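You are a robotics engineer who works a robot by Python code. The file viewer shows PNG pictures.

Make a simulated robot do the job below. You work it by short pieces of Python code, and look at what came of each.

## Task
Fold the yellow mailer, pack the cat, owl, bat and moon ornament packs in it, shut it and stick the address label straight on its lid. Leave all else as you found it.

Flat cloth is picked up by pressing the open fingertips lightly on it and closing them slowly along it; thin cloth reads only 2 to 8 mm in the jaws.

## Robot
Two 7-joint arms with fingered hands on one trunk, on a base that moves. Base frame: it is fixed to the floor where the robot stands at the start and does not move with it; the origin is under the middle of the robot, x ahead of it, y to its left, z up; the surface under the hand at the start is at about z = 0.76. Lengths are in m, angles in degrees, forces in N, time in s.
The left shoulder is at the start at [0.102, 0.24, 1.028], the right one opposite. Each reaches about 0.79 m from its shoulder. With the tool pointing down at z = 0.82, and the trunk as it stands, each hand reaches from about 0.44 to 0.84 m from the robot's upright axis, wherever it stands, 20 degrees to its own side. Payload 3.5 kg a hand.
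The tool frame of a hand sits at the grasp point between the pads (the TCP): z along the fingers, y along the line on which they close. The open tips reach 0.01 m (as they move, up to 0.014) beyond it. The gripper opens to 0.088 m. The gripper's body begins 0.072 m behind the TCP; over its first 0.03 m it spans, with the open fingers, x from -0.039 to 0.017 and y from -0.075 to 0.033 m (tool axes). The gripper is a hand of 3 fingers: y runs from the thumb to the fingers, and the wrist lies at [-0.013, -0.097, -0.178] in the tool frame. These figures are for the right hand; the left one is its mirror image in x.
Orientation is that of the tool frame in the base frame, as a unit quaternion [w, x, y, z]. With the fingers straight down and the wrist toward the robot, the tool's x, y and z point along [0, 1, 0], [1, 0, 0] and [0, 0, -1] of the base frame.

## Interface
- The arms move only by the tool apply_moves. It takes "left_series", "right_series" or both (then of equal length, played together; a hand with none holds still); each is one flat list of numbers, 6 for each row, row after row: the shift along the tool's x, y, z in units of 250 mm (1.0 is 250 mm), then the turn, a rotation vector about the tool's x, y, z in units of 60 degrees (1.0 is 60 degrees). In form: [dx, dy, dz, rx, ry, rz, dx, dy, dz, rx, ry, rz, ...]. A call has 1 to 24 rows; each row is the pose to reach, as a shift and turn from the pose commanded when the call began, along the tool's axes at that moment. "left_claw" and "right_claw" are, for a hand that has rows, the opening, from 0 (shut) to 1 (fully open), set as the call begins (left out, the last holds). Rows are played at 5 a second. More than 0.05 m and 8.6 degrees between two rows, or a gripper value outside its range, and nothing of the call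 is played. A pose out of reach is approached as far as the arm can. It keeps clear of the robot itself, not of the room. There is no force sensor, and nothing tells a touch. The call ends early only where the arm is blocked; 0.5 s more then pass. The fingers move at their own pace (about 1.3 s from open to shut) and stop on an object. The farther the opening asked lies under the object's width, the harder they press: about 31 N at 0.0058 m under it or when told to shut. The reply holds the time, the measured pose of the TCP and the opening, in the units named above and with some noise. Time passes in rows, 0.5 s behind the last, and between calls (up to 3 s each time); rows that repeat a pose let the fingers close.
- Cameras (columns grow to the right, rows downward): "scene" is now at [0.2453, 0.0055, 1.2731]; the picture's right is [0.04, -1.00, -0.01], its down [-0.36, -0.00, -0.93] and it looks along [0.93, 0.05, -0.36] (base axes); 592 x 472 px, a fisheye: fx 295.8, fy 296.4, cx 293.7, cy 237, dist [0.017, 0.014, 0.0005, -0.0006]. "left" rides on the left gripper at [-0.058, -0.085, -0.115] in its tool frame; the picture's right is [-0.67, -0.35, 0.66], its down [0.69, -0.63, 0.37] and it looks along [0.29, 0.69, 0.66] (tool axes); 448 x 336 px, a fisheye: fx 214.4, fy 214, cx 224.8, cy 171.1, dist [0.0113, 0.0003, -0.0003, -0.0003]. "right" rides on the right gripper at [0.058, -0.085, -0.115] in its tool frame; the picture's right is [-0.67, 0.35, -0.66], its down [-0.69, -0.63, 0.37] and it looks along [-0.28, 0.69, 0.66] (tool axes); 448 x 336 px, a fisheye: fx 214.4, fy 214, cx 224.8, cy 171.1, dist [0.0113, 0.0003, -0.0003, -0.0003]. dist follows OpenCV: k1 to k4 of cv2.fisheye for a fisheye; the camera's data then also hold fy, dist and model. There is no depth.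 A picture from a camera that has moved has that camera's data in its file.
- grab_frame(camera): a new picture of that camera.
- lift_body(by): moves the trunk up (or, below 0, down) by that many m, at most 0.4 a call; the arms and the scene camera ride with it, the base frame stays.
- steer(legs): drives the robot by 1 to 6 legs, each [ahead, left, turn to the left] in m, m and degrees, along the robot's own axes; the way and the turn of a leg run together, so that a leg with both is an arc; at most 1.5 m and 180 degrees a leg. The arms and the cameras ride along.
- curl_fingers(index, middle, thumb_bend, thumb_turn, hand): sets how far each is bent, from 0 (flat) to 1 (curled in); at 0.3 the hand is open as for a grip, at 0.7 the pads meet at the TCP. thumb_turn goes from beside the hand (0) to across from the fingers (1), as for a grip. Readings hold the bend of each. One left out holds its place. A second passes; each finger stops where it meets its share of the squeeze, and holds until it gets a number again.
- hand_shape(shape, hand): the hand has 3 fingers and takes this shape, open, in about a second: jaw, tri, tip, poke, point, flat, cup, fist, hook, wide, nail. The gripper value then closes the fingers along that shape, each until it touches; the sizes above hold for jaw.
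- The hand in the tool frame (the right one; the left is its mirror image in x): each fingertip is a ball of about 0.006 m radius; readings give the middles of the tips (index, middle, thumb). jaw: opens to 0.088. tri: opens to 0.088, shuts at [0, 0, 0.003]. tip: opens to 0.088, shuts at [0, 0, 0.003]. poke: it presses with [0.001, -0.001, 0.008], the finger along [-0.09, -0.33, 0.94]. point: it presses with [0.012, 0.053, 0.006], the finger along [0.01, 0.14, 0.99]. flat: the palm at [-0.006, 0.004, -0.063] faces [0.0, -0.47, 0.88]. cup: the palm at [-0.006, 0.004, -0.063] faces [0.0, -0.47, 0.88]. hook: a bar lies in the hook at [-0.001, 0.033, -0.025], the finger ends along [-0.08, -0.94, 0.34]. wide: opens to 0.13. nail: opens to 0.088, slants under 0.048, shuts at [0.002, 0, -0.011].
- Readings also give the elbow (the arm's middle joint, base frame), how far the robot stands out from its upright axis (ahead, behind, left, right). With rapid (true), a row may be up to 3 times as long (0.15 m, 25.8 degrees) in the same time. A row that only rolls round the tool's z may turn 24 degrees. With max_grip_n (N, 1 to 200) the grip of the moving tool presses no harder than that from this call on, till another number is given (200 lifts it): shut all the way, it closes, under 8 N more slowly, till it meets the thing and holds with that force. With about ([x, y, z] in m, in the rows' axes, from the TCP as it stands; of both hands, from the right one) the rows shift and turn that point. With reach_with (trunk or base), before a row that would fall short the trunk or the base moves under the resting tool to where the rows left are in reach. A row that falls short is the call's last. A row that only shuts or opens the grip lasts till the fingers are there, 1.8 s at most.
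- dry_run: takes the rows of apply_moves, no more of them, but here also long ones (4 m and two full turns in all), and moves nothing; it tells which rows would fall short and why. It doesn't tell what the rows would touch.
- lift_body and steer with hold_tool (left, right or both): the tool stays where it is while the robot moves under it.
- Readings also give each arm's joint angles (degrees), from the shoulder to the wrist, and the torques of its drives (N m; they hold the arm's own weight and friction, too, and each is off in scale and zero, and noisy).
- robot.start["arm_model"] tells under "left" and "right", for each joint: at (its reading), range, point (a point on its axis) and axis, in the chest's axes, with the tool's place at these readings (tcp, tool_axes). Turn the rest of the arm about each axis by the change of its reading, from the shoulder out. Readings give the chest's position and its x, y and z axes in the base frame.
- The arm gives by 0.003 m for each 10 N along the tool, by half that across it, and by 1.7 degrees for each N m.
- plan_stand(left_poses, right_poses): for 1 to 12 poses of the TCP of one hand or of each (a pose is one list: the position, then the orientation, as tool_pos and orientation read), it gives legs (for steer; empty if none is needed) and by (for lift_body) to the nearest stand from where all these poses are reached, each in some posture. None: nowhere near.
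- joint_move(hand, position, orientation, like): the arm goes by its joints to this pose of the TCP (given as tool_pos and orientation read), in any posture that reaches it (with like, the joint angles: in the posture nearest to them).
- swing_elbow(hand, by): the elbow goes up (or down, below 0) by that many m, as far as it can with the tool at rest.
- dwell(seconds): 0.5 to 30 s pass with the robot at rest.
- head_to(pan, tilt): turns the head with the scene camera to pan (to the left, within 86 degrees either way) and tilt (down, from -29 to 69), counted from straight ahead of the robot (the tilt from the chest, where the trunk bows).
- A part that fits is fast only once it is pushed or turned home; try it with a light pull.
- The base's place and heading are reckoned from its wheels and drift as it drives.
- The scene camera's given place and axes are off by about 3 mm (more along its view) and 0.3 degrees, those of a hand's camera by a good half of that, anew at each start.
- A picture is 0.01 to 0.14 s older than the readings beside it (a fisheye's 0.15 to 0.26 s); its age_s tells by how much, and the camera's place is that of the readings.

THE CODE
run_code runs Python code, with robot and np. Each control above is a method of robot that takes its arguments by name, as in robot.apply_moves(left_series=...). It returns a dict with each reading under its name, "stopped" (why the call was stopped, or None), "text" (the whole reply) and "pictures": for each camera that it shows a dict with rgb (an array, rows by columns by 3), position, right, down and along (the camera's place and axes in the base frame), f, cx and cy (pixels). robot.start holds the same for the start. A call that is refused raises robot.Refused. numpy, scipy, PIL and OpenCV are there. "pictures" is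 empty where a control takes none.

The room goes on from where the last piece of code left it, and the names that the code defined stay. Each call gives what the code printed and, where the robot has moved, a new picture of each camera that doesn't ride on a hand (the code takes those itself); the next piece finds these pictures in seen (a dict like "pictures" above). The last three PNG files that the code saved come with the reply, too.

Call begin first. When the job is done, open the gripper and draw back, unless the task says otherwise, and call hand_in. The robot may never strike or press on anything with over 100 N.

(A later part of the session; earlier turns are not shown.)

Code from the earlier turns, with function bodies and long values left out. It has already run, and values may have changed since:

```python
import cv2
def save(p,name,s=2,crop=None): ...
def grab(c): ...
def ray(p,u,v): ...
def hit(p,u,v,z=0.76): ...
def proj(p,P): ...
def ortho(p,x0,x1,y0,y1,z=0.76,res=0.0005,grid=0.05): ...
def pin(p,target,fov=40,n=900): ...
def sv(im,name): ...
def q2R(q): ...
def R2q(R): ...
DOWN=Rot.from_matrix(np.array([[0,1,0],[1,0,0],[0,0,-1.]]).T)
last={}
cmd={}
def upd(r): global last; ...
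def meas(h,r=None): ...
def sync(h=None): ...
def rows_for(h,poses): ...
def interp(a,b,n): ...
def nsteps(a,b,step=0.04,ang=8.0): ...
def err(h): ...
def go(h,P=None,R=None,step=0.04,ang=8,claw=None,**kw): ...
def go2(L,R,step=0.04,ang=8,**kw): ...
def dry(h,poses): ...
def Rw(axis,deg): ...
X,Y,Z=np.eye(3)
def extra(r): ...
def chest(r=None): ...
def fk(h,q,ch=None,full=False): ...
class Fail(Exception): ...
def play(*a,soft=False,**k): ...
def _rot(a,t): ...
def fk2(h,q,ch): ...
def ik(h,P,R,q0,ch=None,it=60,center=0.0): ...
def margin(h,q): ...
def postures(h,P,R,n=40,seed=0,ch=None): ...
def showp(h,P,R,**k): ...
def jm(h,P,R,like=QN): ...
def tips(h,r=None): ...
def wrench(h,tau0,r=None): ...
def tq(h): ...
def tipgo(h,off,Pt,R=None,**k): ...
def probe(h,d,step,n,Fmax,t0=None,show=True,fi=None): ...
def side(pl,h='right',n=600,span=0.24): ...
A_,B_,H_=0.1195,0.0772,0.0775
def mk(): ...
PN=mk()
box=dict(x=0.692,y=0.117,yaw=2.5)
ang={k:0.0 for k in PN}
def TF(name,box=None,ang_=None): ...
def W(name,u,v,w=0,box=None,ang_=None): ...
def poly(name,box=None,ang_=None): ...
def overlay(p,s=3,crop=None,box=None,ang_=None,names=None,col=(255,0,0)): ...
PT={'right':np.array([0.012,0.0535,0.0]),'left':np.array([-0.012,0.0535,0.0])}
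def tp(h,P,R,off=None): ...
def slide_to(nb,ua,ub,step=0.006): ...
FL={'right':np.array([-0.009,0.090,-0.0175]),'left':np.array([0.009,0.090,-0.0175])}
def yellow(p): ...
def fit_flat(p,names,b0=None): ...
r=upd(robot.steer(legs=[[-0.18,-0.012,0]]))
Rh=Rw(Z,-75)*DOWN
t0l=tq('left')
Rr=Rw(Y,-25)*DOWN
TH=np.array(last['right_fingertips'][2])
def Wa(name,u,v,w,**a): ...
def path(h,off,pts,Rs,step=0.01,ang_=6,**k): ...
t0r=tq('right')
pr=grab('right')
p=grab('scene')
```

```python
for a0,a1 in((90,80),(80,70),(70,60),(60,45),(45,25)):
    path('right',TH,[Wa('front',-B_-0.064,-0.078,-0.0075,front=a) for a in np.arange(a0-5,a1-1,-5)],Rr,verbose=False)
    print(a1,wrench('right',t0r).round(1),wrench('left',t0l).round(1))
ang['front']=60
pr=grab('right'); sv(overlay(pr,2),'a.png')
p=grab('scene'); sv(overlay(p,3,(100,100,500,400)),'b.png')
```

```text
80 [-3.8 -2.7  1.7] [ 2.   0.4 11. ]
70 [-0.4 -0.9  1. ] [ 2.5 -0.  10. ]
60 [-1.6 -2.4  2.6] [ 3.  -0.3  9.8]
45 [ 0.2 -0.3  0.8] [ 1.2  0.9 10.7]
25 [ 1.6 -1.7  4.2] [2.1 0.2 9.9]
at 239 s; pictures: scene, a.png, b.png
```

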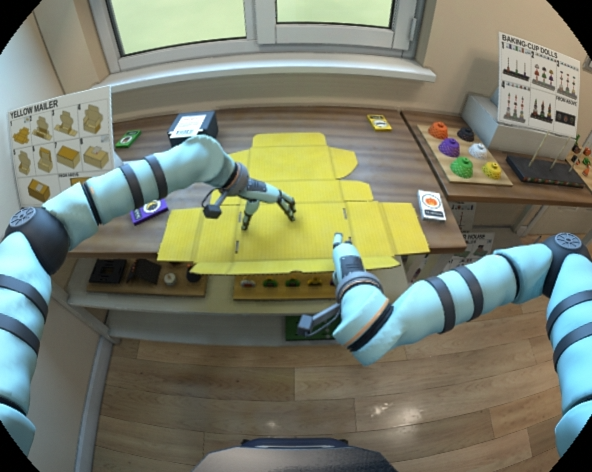

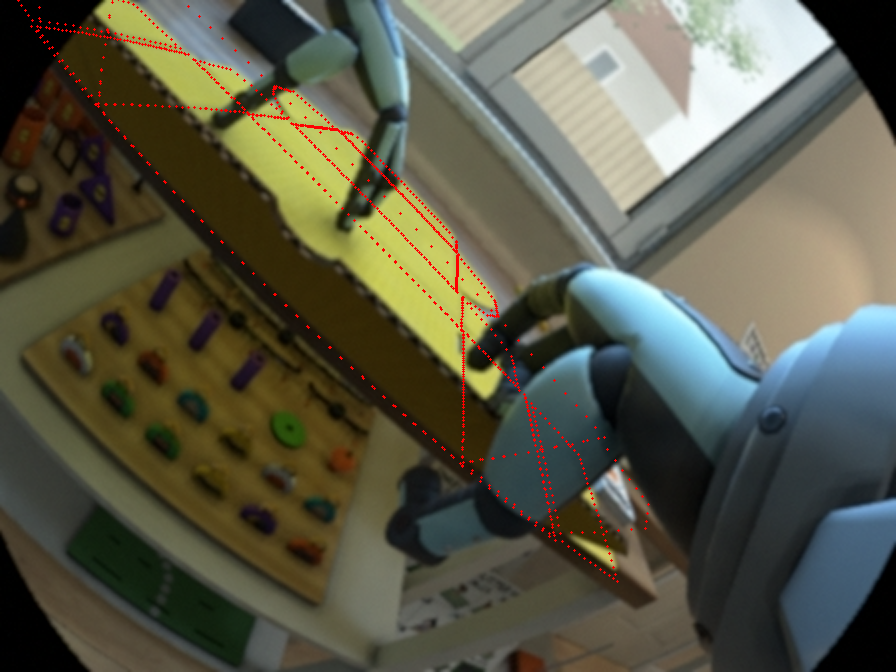

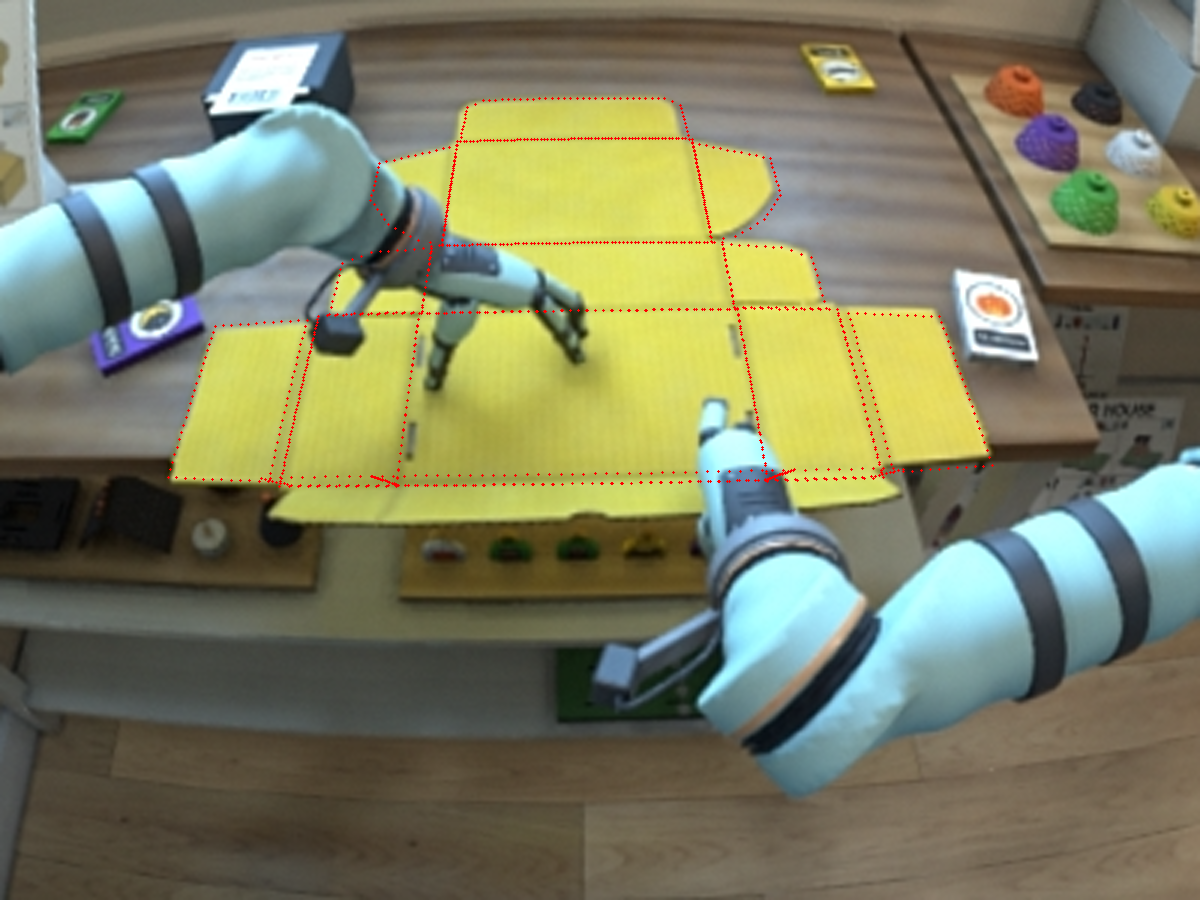

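```python
go('right',cmd['right'][0]+[-0.015,0,0.02],step=0.01)
go('right',cmd['right'][0]+[-0.015,0,0.03],step=0.01)
go('right',cmd['right'][0]+[0,-0.03,0.06],Rw(Y,-10)*DOWN,step=0.02)
box.update(x=0.529,y=0.1085,yaw=1.4)
p=grab('scene')
im=overlay(p,4,(160,200,440,310),names=['base'])
for a in range(30,100,10):
    q=(proj(p,Wa('front',-B_-H_,0.06,0,front=a))-[160,200]+0.5)*4; cv2.circle(im,(int(q[0]),int(q[1])),2,(0,0,255),-1); cv2.putText(im,str(a),(int(q[0])+4,int(q[1])+4),0,0.4,(0,0,255),1)
sv(im,'a.png')
pl=grab('left'); sv(overlay(pl,2),'b.png')
```

```text
right at [0.4118 0.029  0.8027] err mm [ 1.9 -0.3 -1.6] ang [ 0.2  0.2 -0. ] gap 0.0485
right at [0.3969 0.029  0.834 ] err mm [ 2.  -0.3 -0.3] ang [ 0.2  0.2 -0. ] gap 0.0485
right at [ 3.959e-01 -6.000e-04  8.955e-01] err mm [1.  0.1 1.2] ang [ 0.1  0.  -0.1] gap 0.0482
at 246 s; pictures: scene, a.png, b.png
```

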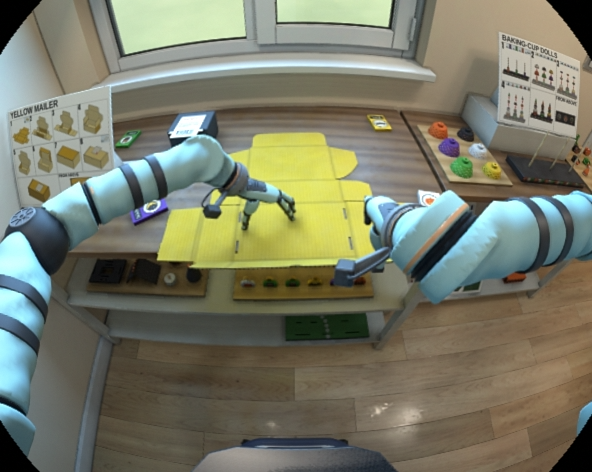

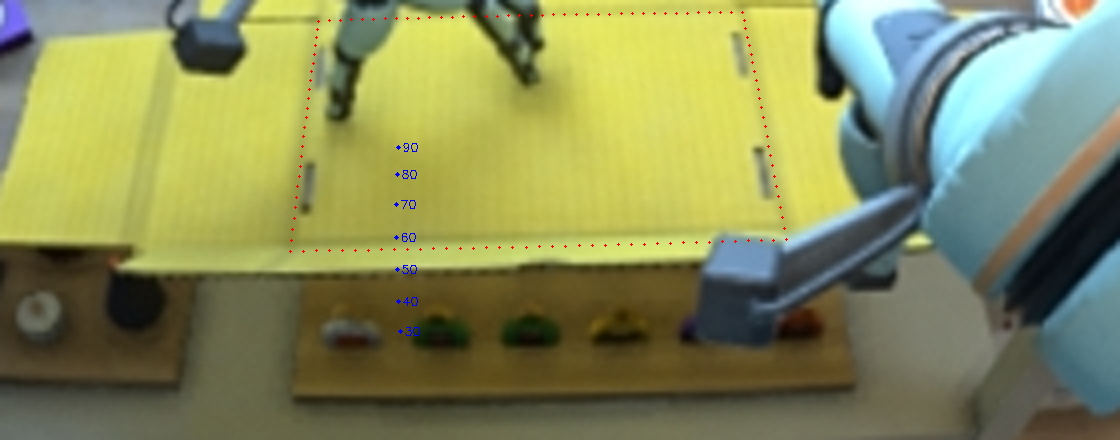

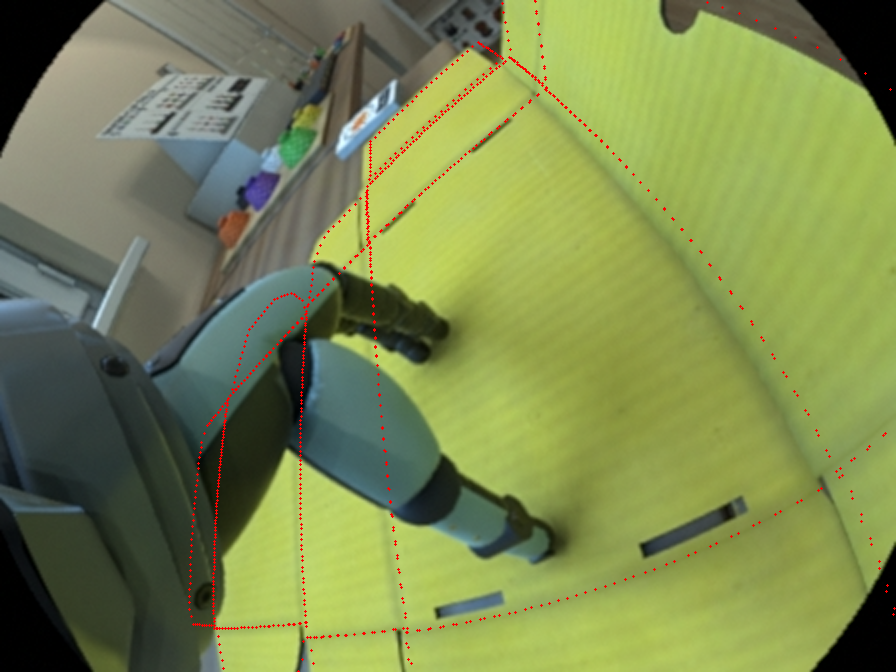

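```python
_grab=grab
def grab(c):
    p=_grab(c)
    if c=='scene': p['position']=np.array(p['position'])+[0.0045,0,0]
    return p
box.update(x=0.534,y=0.1085,yaw=1.4)
def gauge(p,name,u,v,angs,s=4,crop=None,names=('base',),hinge=None):
    im=overlay(p,s,crop,names=list(names)); c=crop or (0,0)
    for a in angs:
        q=(proj(p,Wa(name,u,v,0,**{hinge or name:a}))-c[:2]+0.5)*s-0.5; cv2.circle(im,(int(q[0]),int(q[1])),2,(0,0,255),-1); cv2.putText(im,str(a),(int(q[0])+4,int(q[1])+4),0,0.4,(0,0,255),1)
    return im
upd(robot.hand_shape(shape='point',hand='right'))
Rr=Rw(Z,10)*Rw(Y,-15)*DOWN
def fw(a,v=-0.075):
    if a<90: return Wa('front',-B_-H_,v,0,front=a)+np.array([-0.0075+0.004*(90-a)/40,0,-0.0125])
    return Wa('front',-B_-0.065,v,-0.0075,front=a)
path('right',PT['right'],[fw(50)+[-0.02,0,0.07],fw(50)+[-0.02,0,0]],Rr,step=0.03)
t0r=tq('right')
for a0,a1 in((45,70),(70,90),(90,105),(105,120),(120,135)):
    path('right',PT['right'],[fw(a) for a in np.arange(a0+5,a1+1,5)],Rr,verbose=False)
    print(a1,wrench('right',t0r).round(1),wrench('left',t0l).round(1),last['right_joint angles'])
p=grab('scene'); sv(gauge(p,'front',-B_-H_,0.06,range(60,160,10),4,(160,170,440,310)),'a.png')
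for a0,a1 in((135,120),(120,105),(105,90),(90,60)):
    path('right',PT['right'],[fw(a) for a in np.arange(a0-5,a1-1,-5)],Rr,verbose=False)
    print(a1,wrench('right',t0r).round(1),wrench('left',t0l).round(1))
go('right',cmd['right'][0]+[-0.02,0,0])
p=grab('scene'); sv(gauge(p,'front',-B_-H_,0.06,range(60,160,10),4,(160,170,440,310)),'b.png')
```

```text
EXTRA {'right hand out of reach, approached as far as the arm can': 'row 2 (row 2: joint 4 at its end (1 is at the shoulder); short by 0.017 m and 3.0 degrees)'}
STOPPED None
right at [0.3703 0.0024 0.8815] err mm [33.8 -7.2 87.3] ang [-0.2  3.  -6. ] gap 0.0809
Traceback (most recent call last):
  File "code43", line 17, in <module>
    path('right',PT['right'],[fw(50)+[-0.02,0,0.07],fw(50)+[-0.02,0,0]],Rr,step=0.03)
    ~~~~^^^^^^^^^^^^^^^^^^^^^^^^^^^^^^^^^^^^^^^^^^^^^^^^^^^^^^^^^^^^^^^^^^^^^^^^^^^^^
  File "code40", line 8, in path
    return play(L=S,**k) if h=='left' else play(R=S,**k)
                                           ~~~~^^^^^^^^^
  File "code17", line 5, in play
    if not ok and not soft: raise Fail('move failed')
                            ^^^^^^^^^^^^^^^^^^^^^^^^^
Fail: move failed
at 251 s; pictures: scene
```

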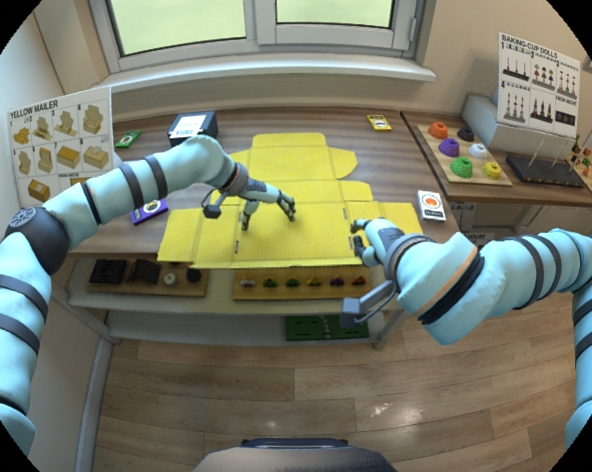

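```python
Rr=Rw(Z,40)*Rw(Y,-8)*DOWN
S=[tp('right',q,Rr) for q in [fw(50)+[-0.02,0,0.07],fw(50)+[-0.02,0,0],fw(90),fw(135)]]
print(dry('right',S)['text'])
path('right',PT['right'],[fw(50)+[-0.02,0,0.07],fw(50)+[-0.02,0,0]],Rr,step=0.03)
t0r=tq('right')
for a0,a1 in((45,70),(70,90),(90,105),(105,120),(120,135)):
    path('right',PT['right'],[fw(a) for a in np.arange(a0+5,a1+1,5)],Rr,verbose=False)
    print(a1,wrench('right',t0r).round(1),wrench('left',t0l).round(1),last['right_joint angles'])
p=grab('scene'); sv(gauge(p,'front',-B_-H_,0.06,range(60,160,10),4,(160,170,440,310)),'a.png')
for a0,a1 in((135,120),(120,105),(105,90),(90,60)):
    path('right',PT['right'],[fw(a) for a in np.arange(a0-5,a1-1,-5)],Rr,verbose=False)
    print(a1,wrench('right',t0r).round(1),wrench('left',t0l).round(1))
go('right',cmd['right'][0]+[-0.02,0,0])
p=grab('scene'); sv(gauge(p,'front',-B_-H_,0.06,range(60,160,10),4,(160,170,440,310)),'b.png')
```

```text
every row is in reach
right fingertips at the last pose, as now bent (base frame): [[0.502, 0.033, 0.812], [0.464, -0.024, 0.851], [0.477, 0.017, 0.83]]
right at [ 0.3557 -0.0101  0.7993] err mm [ 3.2  2.7 -1.3] ang [0.  0.2 0.1] gap 0.0809
70 [-3.7  0.4 -2.4] [ 1.3  0.1 10.1] [36.5, 26.0, -9.0, 130.3, 76.8, -113.9, 41.6]
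90 [-7.6  0.5 -2.9] [ 3.1 -0.9  9. ] [39.8, 25.0, -8.2, 125.2, 77.0, -113.1, 39.0]
105 [-10.5  -2.   -3.2] [ 3.4 -0.1 10.1] [41.8, 24.9, -7.8, 121.5, 76.6, -111.7, 36.8]
120 [-8.7 -2.7 -1.4] [ 2.6  0.3 10. ] [43.0, 24.1, -7.9, 117.7, 74.8, -109.1, 33.6]
135 [-10.6  -2.7  -1.2] [ 4.1 -1.6  9.1] [43.6, 22.6, -7.3, 113.9, 72.8, -106.8, 29.6]
120 [-5.5 -0.1 -2.7] [ 3.4 -1.8  9.7]
105 [-7.4 -0.3 -2.4] [ 4.4 -2.6  8.6]
90 [-6.  -0.6 -2.2] [ 3.6 -1.4 10.2]
60 [-3.6  0.1 -1. ] [ 2.6 -1.  10.3]
right at [ 0.3663 -0.0122  0.8055] err mm [ 3.8  0.4 -2.9] ang [-0.1  0.1  0.1] gap 0.0807
at 268 s; pictures: scene, a.png, b.png
```

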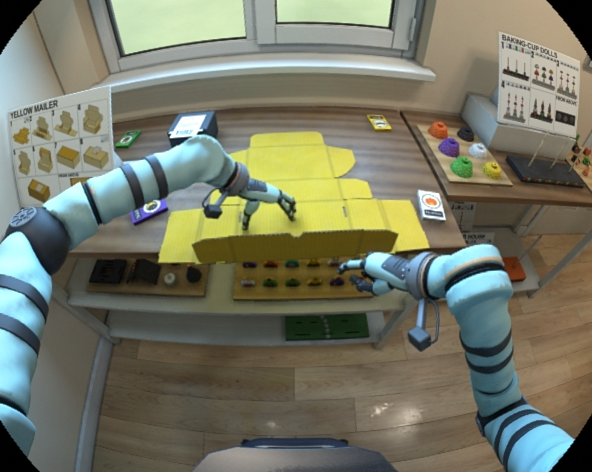

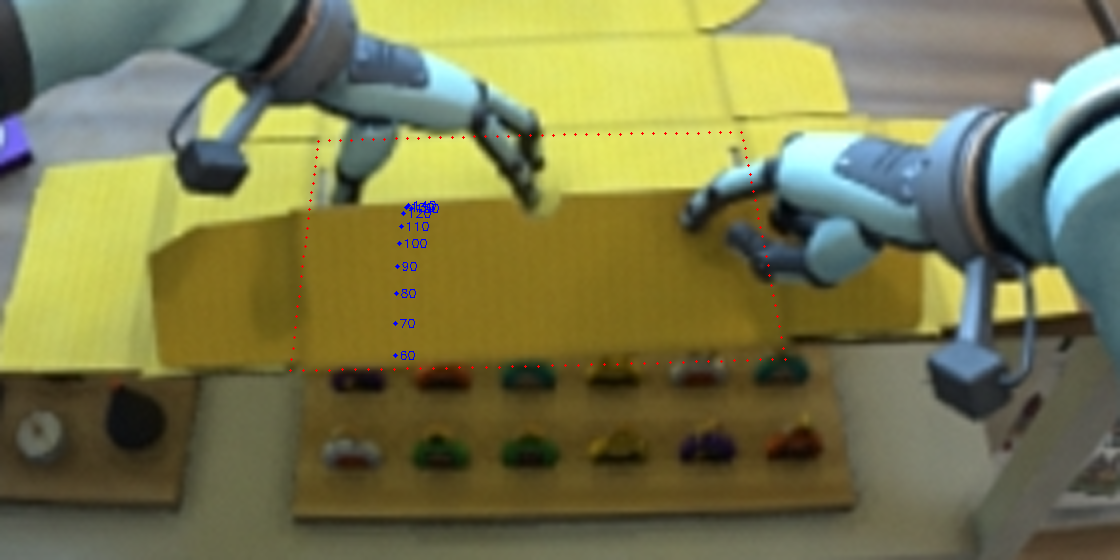

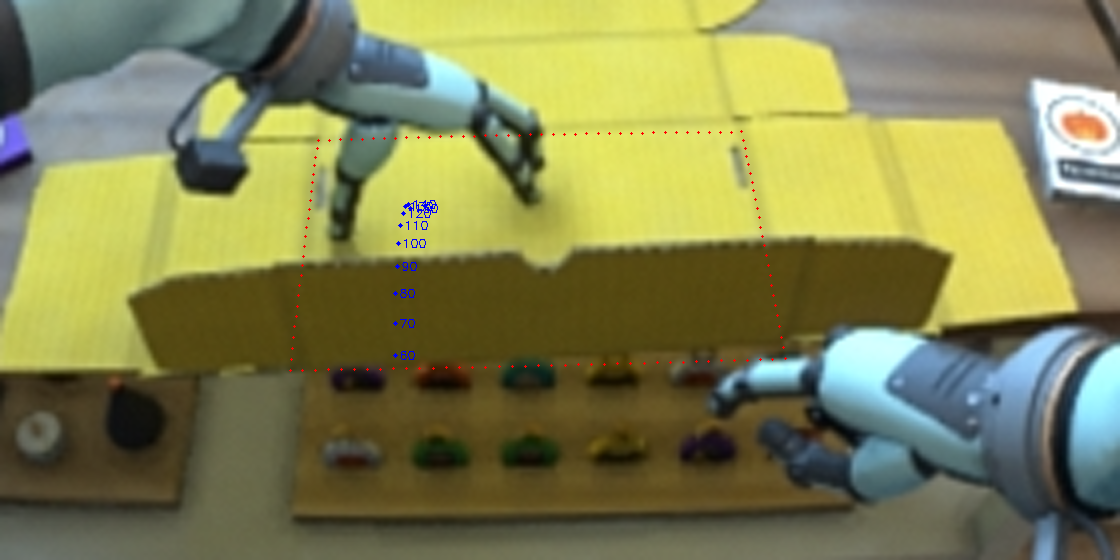

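```python
ang['front']=91
go('left',cmd['left'][0]+[0,0,0.13],step=0.03)
go('left',[0.45,0.33,0.95],Rw(Z,-60)*DOWN)
go('right',[0.38,-0.10,0.95],Rw(Z,40)*DOWN)
print(last['right_joint angles'],last['right_elbow'],last['left_elbow'])
jm('right',[0.42,-0.12,0.95],Rw(Z,60)*DOWN,like=[90,60,-70,110,100,-50,20])
r=upd(robot.steer(legs=[[0.15,0,0]])); sync(); print(extra(r),r['robot x, y, heading'],r['stopped'])
upd(robot.head_to(pan=0,tilt=40))
p=grab('scene'); box.update(fit_flat(p,[n for n in PN if n not in('front','feL','feR')])); print(box)
sv(overlay(p,3,(80,80,510,400)),'b.png')
```

```text
left at [0.547  0.1607 0.8974] err mm [2.  0.7 0.4] ang [-0.2  0.1  0.1] gap 0.0797
left at [0.4492 0.3318 0.948 ] err mm [-0.8  1.8 -2. ] ang [-0.3  0.2  0.3] gap 0.0797
right at [ 0.3816 -0.0996  0.9502] err mm [1.6 0.4 0.2] ang [0.3 0.1 0.2] gap 0.0807
[54.3, 56.7, -0.1, 128.1, 121.2, -125.0, 62.3] [0.2056, -0.3469, 0.9271] [0.178, 0.5955, 1.1171]
right at [ 0.4195 -0.1196  0.9499] err mm [-0.5  0.4 -0.1] ang [-0.1 -0.1 -0. ] gap 0.0807
[75.9, 87.2, -41.5, 112.9, 130.8, -76.2, 6.6] [0.1664, -0.3962, 1.0735]
{} [0.0623, 0.1101, 0.0] None
{'x': np.float64(0.5398), 'y': np.float64(0.106), 'yaw': np.float64(3.74)}
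at 282 s; pictures: scene, b.png
```

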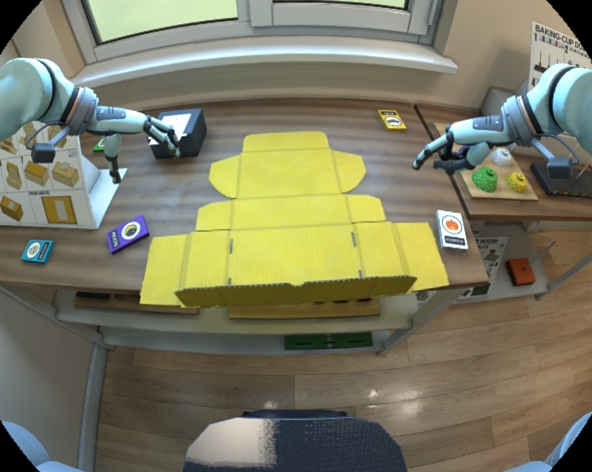

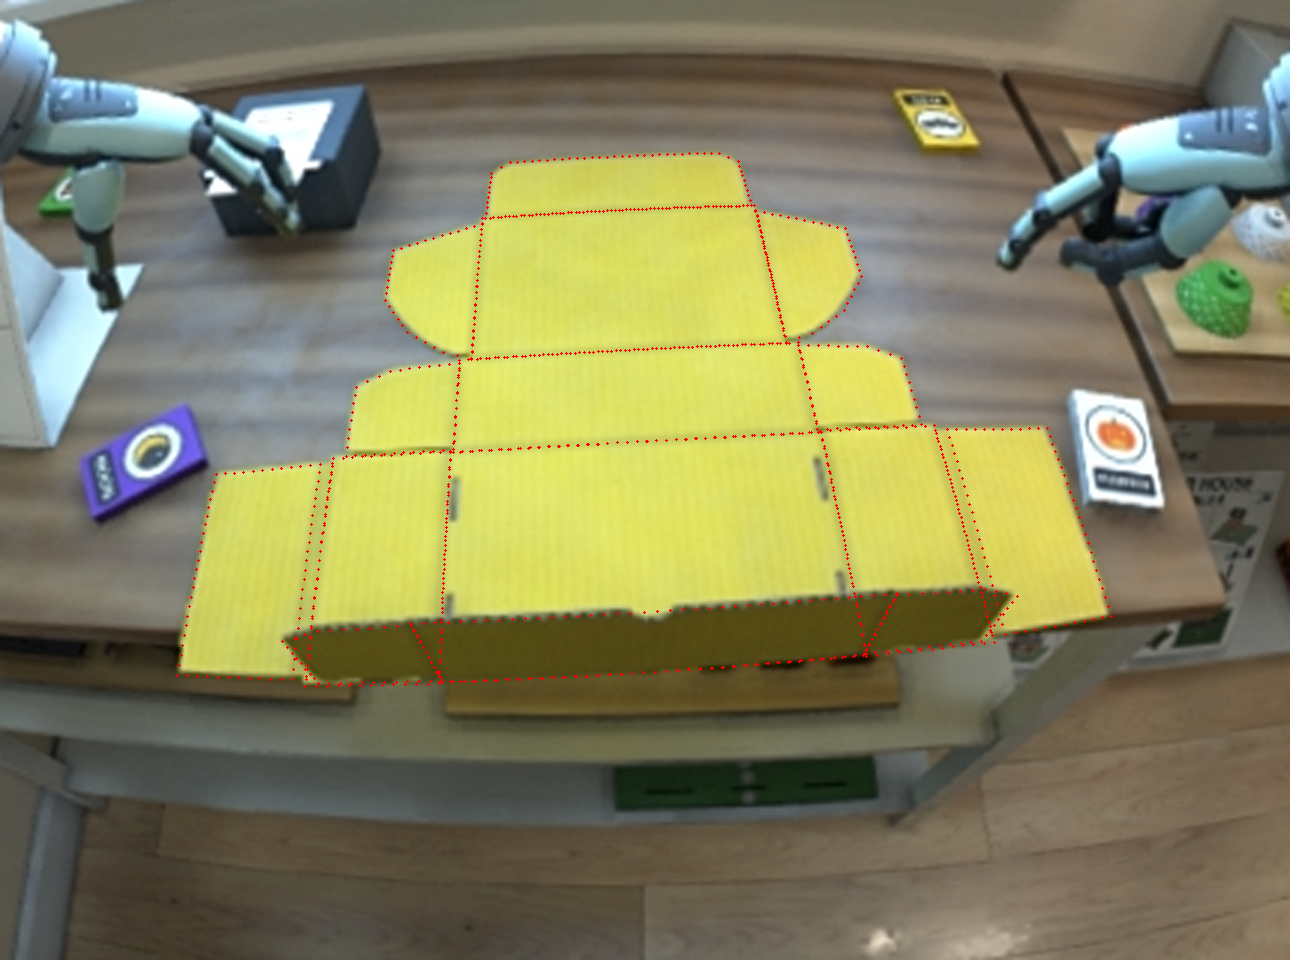

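```python
upd(robot.hand_shape(shape='point',hand='right')); upd(robot.curl_fingers(index=0,hand='right')); upd(robot.hand_shape(shape='poke',hand='left'))
print(last['right_fingertips'],last['left_fingertips'])
IS={'right':np.array([0.010,0.081,-0.0206]),'left':np.array([-0.010,0.081,-0.0206])}
PK={'right':np.array([0.002,0.0015,0.0028]),'left':np.array([-0.002,0.0015,0.0028])}
Rr=Rw(Z,88)*Rw(Y,-12)*DOWN
a=W('back',0.135,-0.207,0.0065)
S=[tp('right',q,Rr,IS['right']) for q in (a+[0,0,0.08],a,W('back',0.135,-0.10,0.0065),Wa('back',0.14,-0.1,-0.0075,back=90))]
print(dry('right',S)['text'])
for P,R in S: print(P.round(3)); o=ik('right',P,R,last['right_joint angles'],center=0.5); print(o[0].round(),o[1].round(4),o[2][3].round(2))
Rl=Rw(Z,-55)*Rw(Y,-12)*DOWN
print(dry('left',[tp('left',W('inL',-0.064,0.25,0.02),Rl,PK['left'])])['text'])
```

```text
[[0.0102, 0.08, -0.0204], [-0.008, -0.0051, -0.0486], [0.0151, 0.0256, -0.0219]] [[-0.0007, 0.0042, 0.0034], [0.0076, -0.0022, -0.0349], [-0.0111, 0.0014, -0.0312]]
every row is in reach
right fingertips at the last pose, as now bent (base frame): [[0.63, 0.011, 0.827], [0.645, -0.079, 0.835], [0.623, -0.041, 0.816]]
[ 0.695 -0.167  0.811]
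[  68.   42.   -8.   49.  131. -122.  -38.] 0.0 [ 0.42 -0.27  0.92]
[ 0.695 -0.167  0.731]
[  66.   35.   -1.   39.  118. -118.  -52.] 0.0 [ 0.42 -0.24  0.9 ]
[ 0.688 -0.06   0.731]
[  62.   31.  -13.   56.  116. -104.  -44.] 0.0 [ 0.41 -0.23  0.87]
[ 0.638 -0.064  0.787]
[ 56.  44. -20.  81. 125. -98. -31.] 0.0 [ 0.38 -0.29  0.88]
every row is in reach
left fingertips at the last pose, as now bent (base frame): [[0.462, 0.35, 0.781], [0.461, 0.366, 0.818], [0.448, 0.353, 0.814]]
at 288 s; pictures: scene
```

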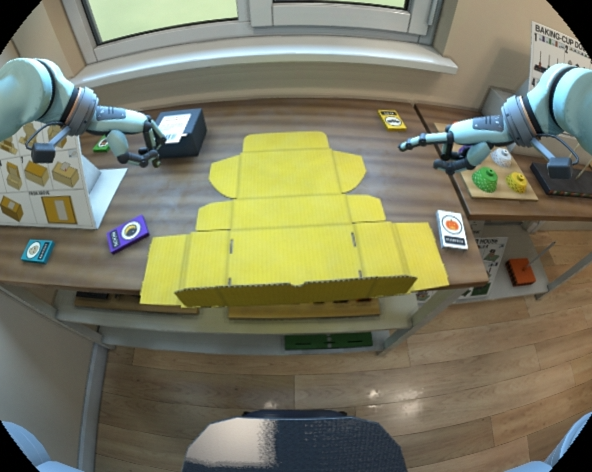

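```python
tipgo('right',IS['right'],a+[0,0,0.08],Rr)
print(last['right_joint angles'],last['right_elbow'])
tipgo('right',IS['right'],a+[0,0,0.006],Rr,step=0.02)
t0r=tq('right'); probe('right',-Z,0.0015,8,1.8,t0r,fi=0)
tipgo('left',PK['left'],W('inL',-0.064,0.25,0.06),Rl)
tipgo('left',PK['left'],W('inL',-0.064,0.25,0.012),Rl,step=0.02)
print(last['left_joint angles'],last['left_elbow'],last['right_joint angles'],last['right_elbow'])
pr=grab('right'); sv(overlay(pr,2),'a.png'); pl=grab('left'); sv(overlay(pl,2),'b.png')
```

```text
right at [ 0.6945 -0.1654  0.8136] err mm [-0.9  1.6  2.9] ang [-0.1 -0.  -0.1] gap 0.0397
[72.5, 55.5, -39.7, 52.9, 149.4, -101.8, -50.4] [0.4111, -0.3083, 0.968]
right at [ 0.6959 -0.1659  0.7417] err mm [0.5 1.1 5. ] ang [ 0.1 -0.1 -0.2] gap 0.0383
cmd [ 0.6954 -0.167   0.7352] meas [ 0.6954 -0.1669  0.7408] F [-2.8 -2.5  3.7] [ 0.688  -0.0927  0.7776]
left at [0.4586 0.3538 0.8262] err mm [-1.5 -0.3  2.6] ang [-0.1 -0.1  0.1] gap 0.0
left at [0.4599 0.3538 0.7749] err mm [-0.2 -0.3 -0.7] ang [-0.1 -0.1  0.1] gap 0.0
[70.0, 106.1, -87.6, 137.1, 90.2, -6.8, -13.6] [0.2292, 0.6336, 1.104] [69.2, 48.5, -38.6, 42.9, 144.9, -99.8, -60.4] [0.4187, -0.2834, 0.9374]
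at 294 s; pictures: scene, a.png, b.png
```

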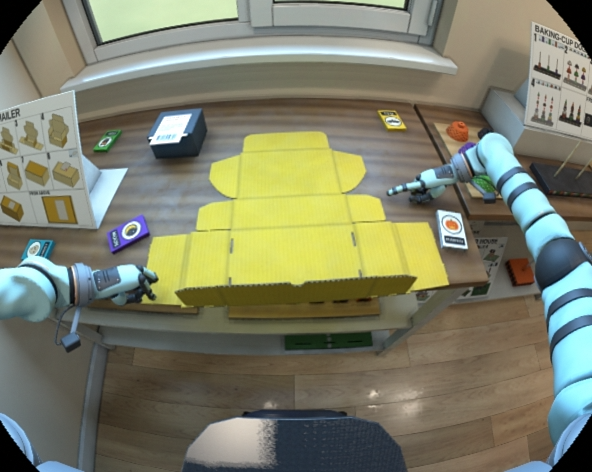

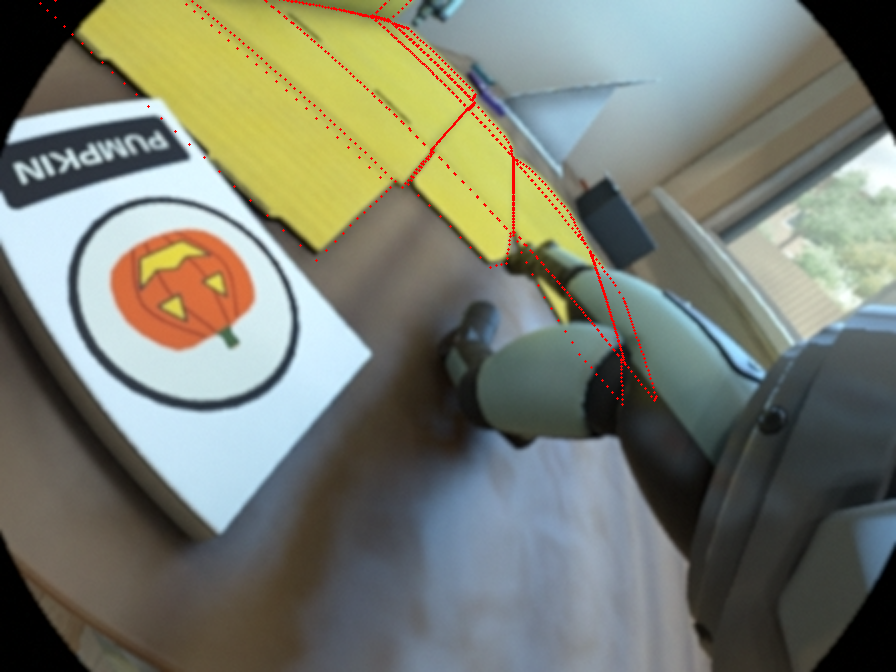

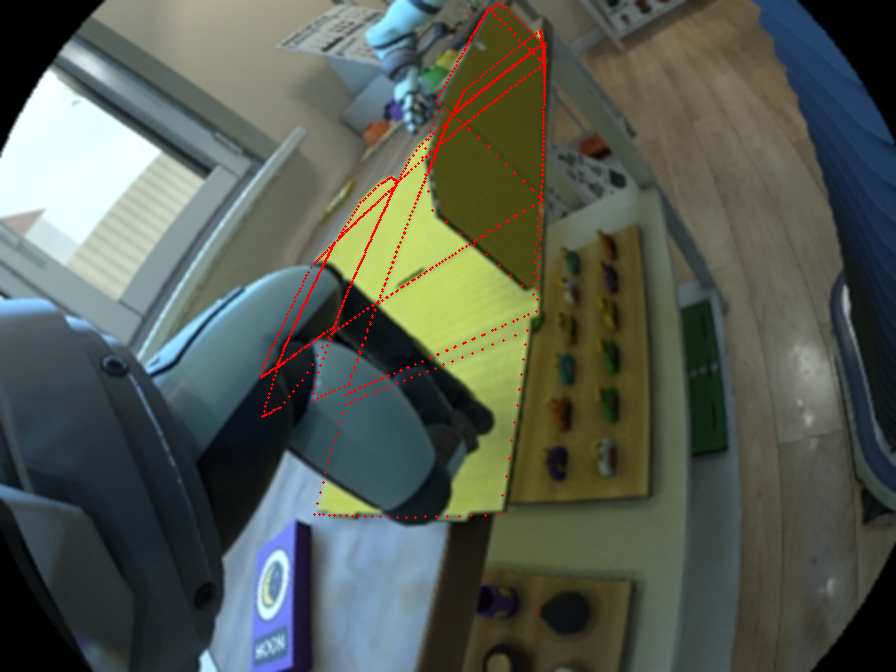

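```python
go('right',cmd['right'][0]+[0,0,0.05],step=0.02)
upd(robot.hand_shape(shape='flat',hand='right')); upd(robot.dwell(seconds=0.5)); print(last['right_fingertips'])
Rr=Rw(Z,92)*Rw(Y,-12)*DOWN
a=W('back',0.147,-0.205,0.0065)
tipgo('right',FL['right'],a+[0,0,0.008],Rr,step=0.015)
t0r=tq('right'); probe('right',-Z,0.0015,10,1.5,t0r,fi=1)
print(tips('right'))
t0l=tq('left'); 
ims=[]
probe('left',-Z,0.001,8,2.5,t0l,fi=0)
pr=grab('right'); sv(overlay(pr,2),'a.png')
```

```text
right at [ 0.6943 -0.1665  0.7883] err mm [-1.1  0.5  3.1] ang [-0.1 -0.1 -0.1] gap 0.0394
[[0.0097, 0.0813, -0.0209], [-0.0093, 0.0894, -0.0168], [0.0344, 0.0486, -0.0398]]
right at [ 0.6929 -0.1734  0.7418] err mm [-0.9  0.2  1.9] ang [ 0.3 -0.3 -0.1] gap 0.0
cmd [ 0.6938 -0.1736  0.7384] meas [ 0.6924 -0.1729  0.7414] F [ 3.3  0.7 -1.4] [ 0.699  -0.0893  0.777 ]
cmd [ 0.6938 -0.1736  0.7369] meas [ 0.6916 -0.1728  0.7386] F [ 1.1  0.  -0.1] [ 0.6982 -0.0892  0.7742]
cmd [ 0.6938 -0.1736  0.7354] meas [ 0.6933 -0.1724  0.7371] F [ 0.8  0.1 -0. ] [ 0.6999 -0.0888  0.7727]
cmd [ 0.6938 -0.1736  0.7339] meas [ 0.6929 -0.1725  0.7369] F [ 1. -0.  0.] [ 0.6995 -0.0889  0.7725]
cmd [ 0.6938 -0.1736  0.7324] meas [ 0.6947 -0.1724  0.7338] F [-0.  -0.1  0. ] [ 0.7013 -0.0889  0.7696]
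cmd [ 0.6938 -0.1736  0.7309] meas [ 0.6934 -0.1717  0.7319] F [ 0.  -0.3  0.7] [ 0.7    -0.0882  0.7677]
cmd [ 0.6938 -0.1736  0.7294] meas [ 0.6938 -0.1711  0.7313] F [0.9 0.1 0.1] [ 0.7004 -0.0876  0.7671]
cmd [ 0.6938 -0.1736  0.7279] meas [ 0.693  -0.1737  0.7303] F [-0.2 -0.4  0.5] [ 0.6997 -0.0903  0.7662]
cmd [ 0.6938 -0.1736  0.7264] meas [ 0.6932 -0.1729  0.7283] F [ 0.8 -0.2  1.1] [ 0.6985 -0.0886  0.7649]
cmd [ 0.6938 -0.1736  0.7249] meas [ 0.693  -0.1731  0.7279] F [ 1.3 -0.1  1.4] [ 0.6988 -0.089   0.7647]
[[ 0.68123528 -0.09859218  0.76578557]
 [ 0.69882624 -0.0890226   0.76466704]
 [ 0.6571252  -0.13546759  0.77715607]]
cmd [0.4601 0.3541 0.7746] meas [0.4612 0.3544 0.7756] F [ 1.2 -0.5 -0.5] [0.4588 0.354  0.7732]
cmd [0.4601 0.3541 0.7736] meas [0.4595 0.3533 0.7744] F [ 1.7 -2.  -1.9] [0.4571 0.3529 0.772 ]
cmd [0.4601 0.3541 0.7726] meas [0.4607 0.3555 0.7718] F [ 2.3 -1.7 -2. ] [0.4583 0.3551 0.7694]
cmd [0.4601 0.3541 0.7716] meas [0.4604 0.3553 0.7715] F [-0.8  0.7  1.3] [0.458  0.3549 0.7691]
cmd [0.4601 0.3541 0.7706] meas [0.4618 0.3539 0.7709] F [ 1.1 -1.4 -0.3] [0.4594 0.3535 0.7685]
cmd [0.4601 0.3541 0.7696] meas [0.4613 0.3542 0.7711] F [ 1.2 -1.   1.8] [0.4591 0.3541 0.7689]
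cmd [0.4601 0.3541 0.7686] meas [0.4599 0.3538 0.7709] F [ 2.2 -0.5  4.1] [0.4577 0.3537 0.7687]
at 308 s; pictures: scene, a.png
```

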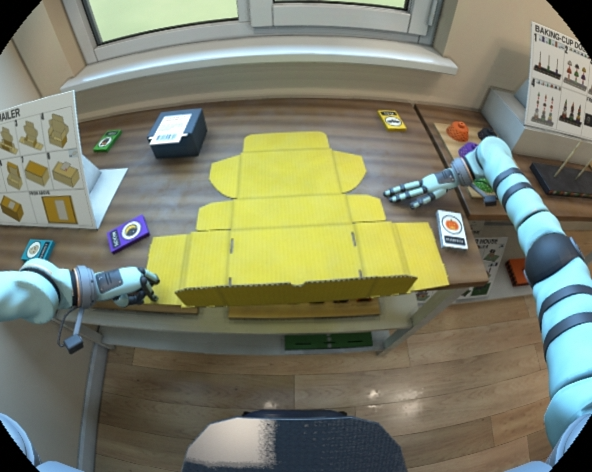

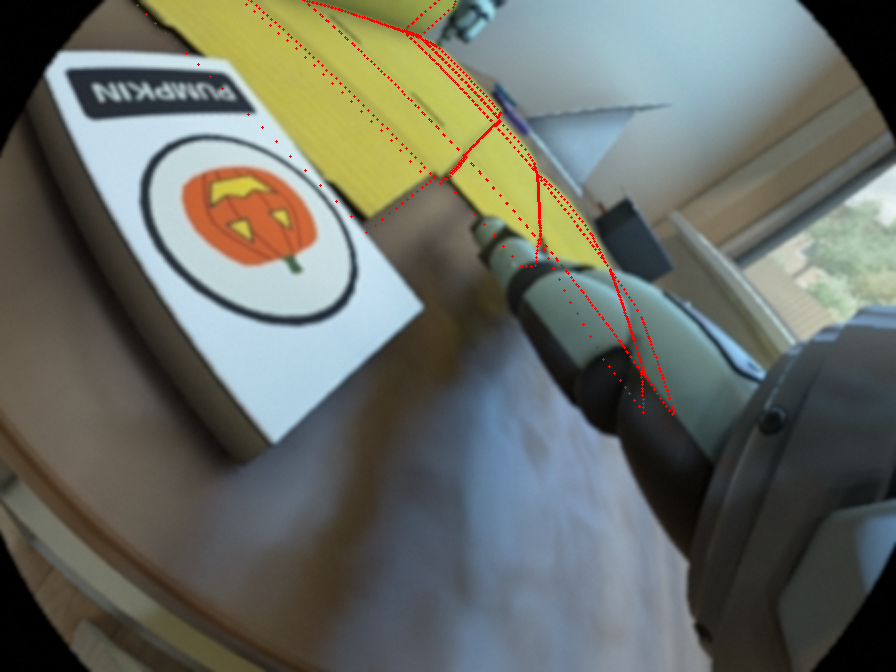

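```python
go('right',cmd['right'][0]+[0,0,0.002],verbose=False)
ims=[]
for i in range(3):
    probe('left',-Z,0.001,1,25,t0l,fi=0)
    pr=grab('right'); ims.append(overlay(pr,4,(150,20,310,160),names=['beR','outR','inR','dfR']))
sv(np.hstack(ims),'a.png'); pl=grab('left'); sv(overlay(pl,2),'b.png')
```

```text
cmd [0.4601 0.3541 0.7676] meas [0.4591 0.353  0.7698] F [1.  2.9 7. ] [0.4569 0.3529 0.7676]
cmd [0.4601 0.3541 0.7666] meas [0.4594 0.3532 0.7672] F [0.3 1.7 6.9] [0.4572 0.3531 0.765 ]
cmd [0.4601 0.3541 0.7656] meas [0.4594 0.3534 0.7677] F [-0.2  0.6  5. ] [0.4578 0.3509 0.7652]
at 310 s; pictures: scene, a.png, b.png
```

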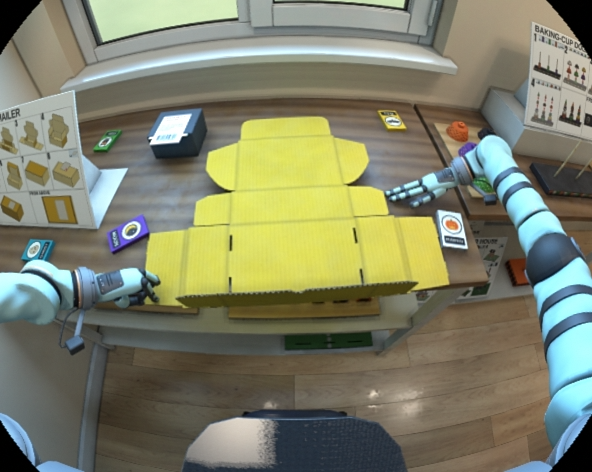

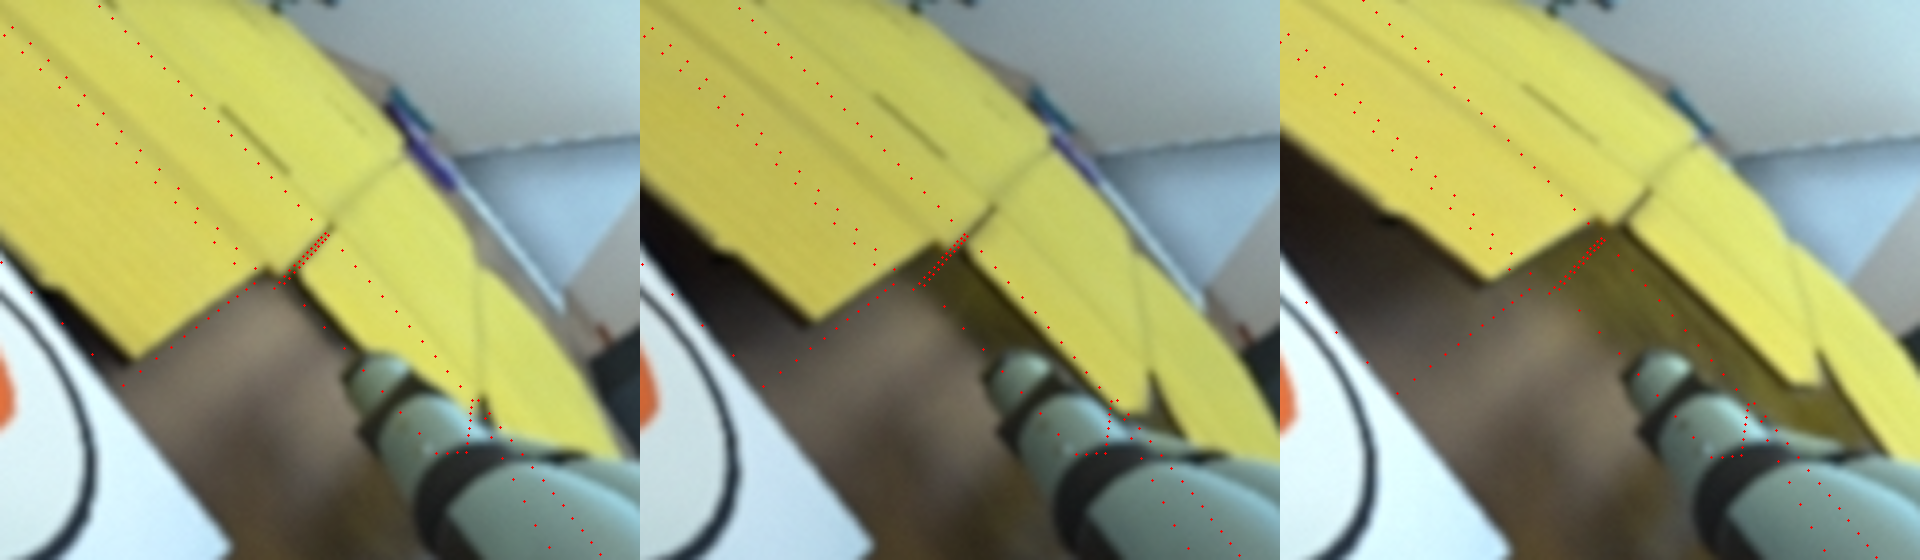

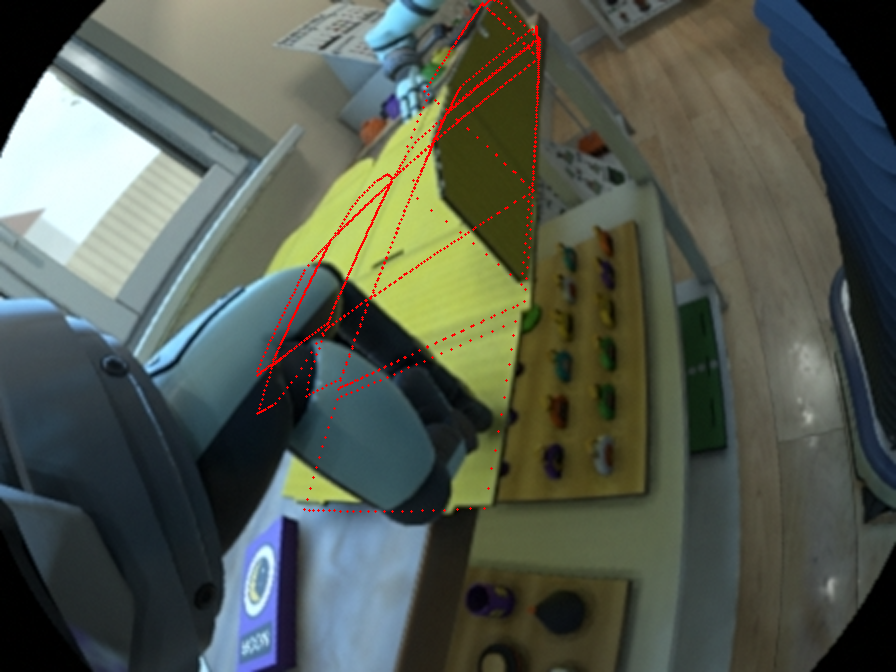

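```python
probe('left',-Z,0.0008,1,25,t0l,fi=0)
d=W('base',0,0.07)-W('base',0,0)
go('right',cmd['right'][0]+d,step=0.008)
print(wrench('right',t0r).round(1))
pr=grab('right'); sv(overlay(pr,2),'a.png')
go('left',cmd['left'][0]+[0,0,0.008],step=0.001)
go('left',cmd['left'][0]+[0,0,0.11],step=0.03)
p=grab('scene'); sv(overlay(p,3,(80,80,510,400)),'b.png')
```

```text
cmd [0.4601 0.3541 0.7648] meas [0.4589 0.3545 0.7681] F [-2.3  2.   7.3] [0.4584 0.3526 0.7658]
right at [ 0.6897 -0.1014  0.731 ] err mm [0.5 2.4 4.1] ang [ 0.4 -0.3  0.2] gap 0.0
[ 1.4 -0.3 -0.4]
left at [0.4601 0.355  0.7736] err mm [0.  0.9 0.8] ang [-0.1 -0.1  0.1] gap 0.0
left at [0.4589 0.3538 0.8836] err mm [-1.2 -0.3  0.8] ang [-0.  -0.1  0.1] gap 0.0
at 319 s; pictures: scene, a.png, b.png
```

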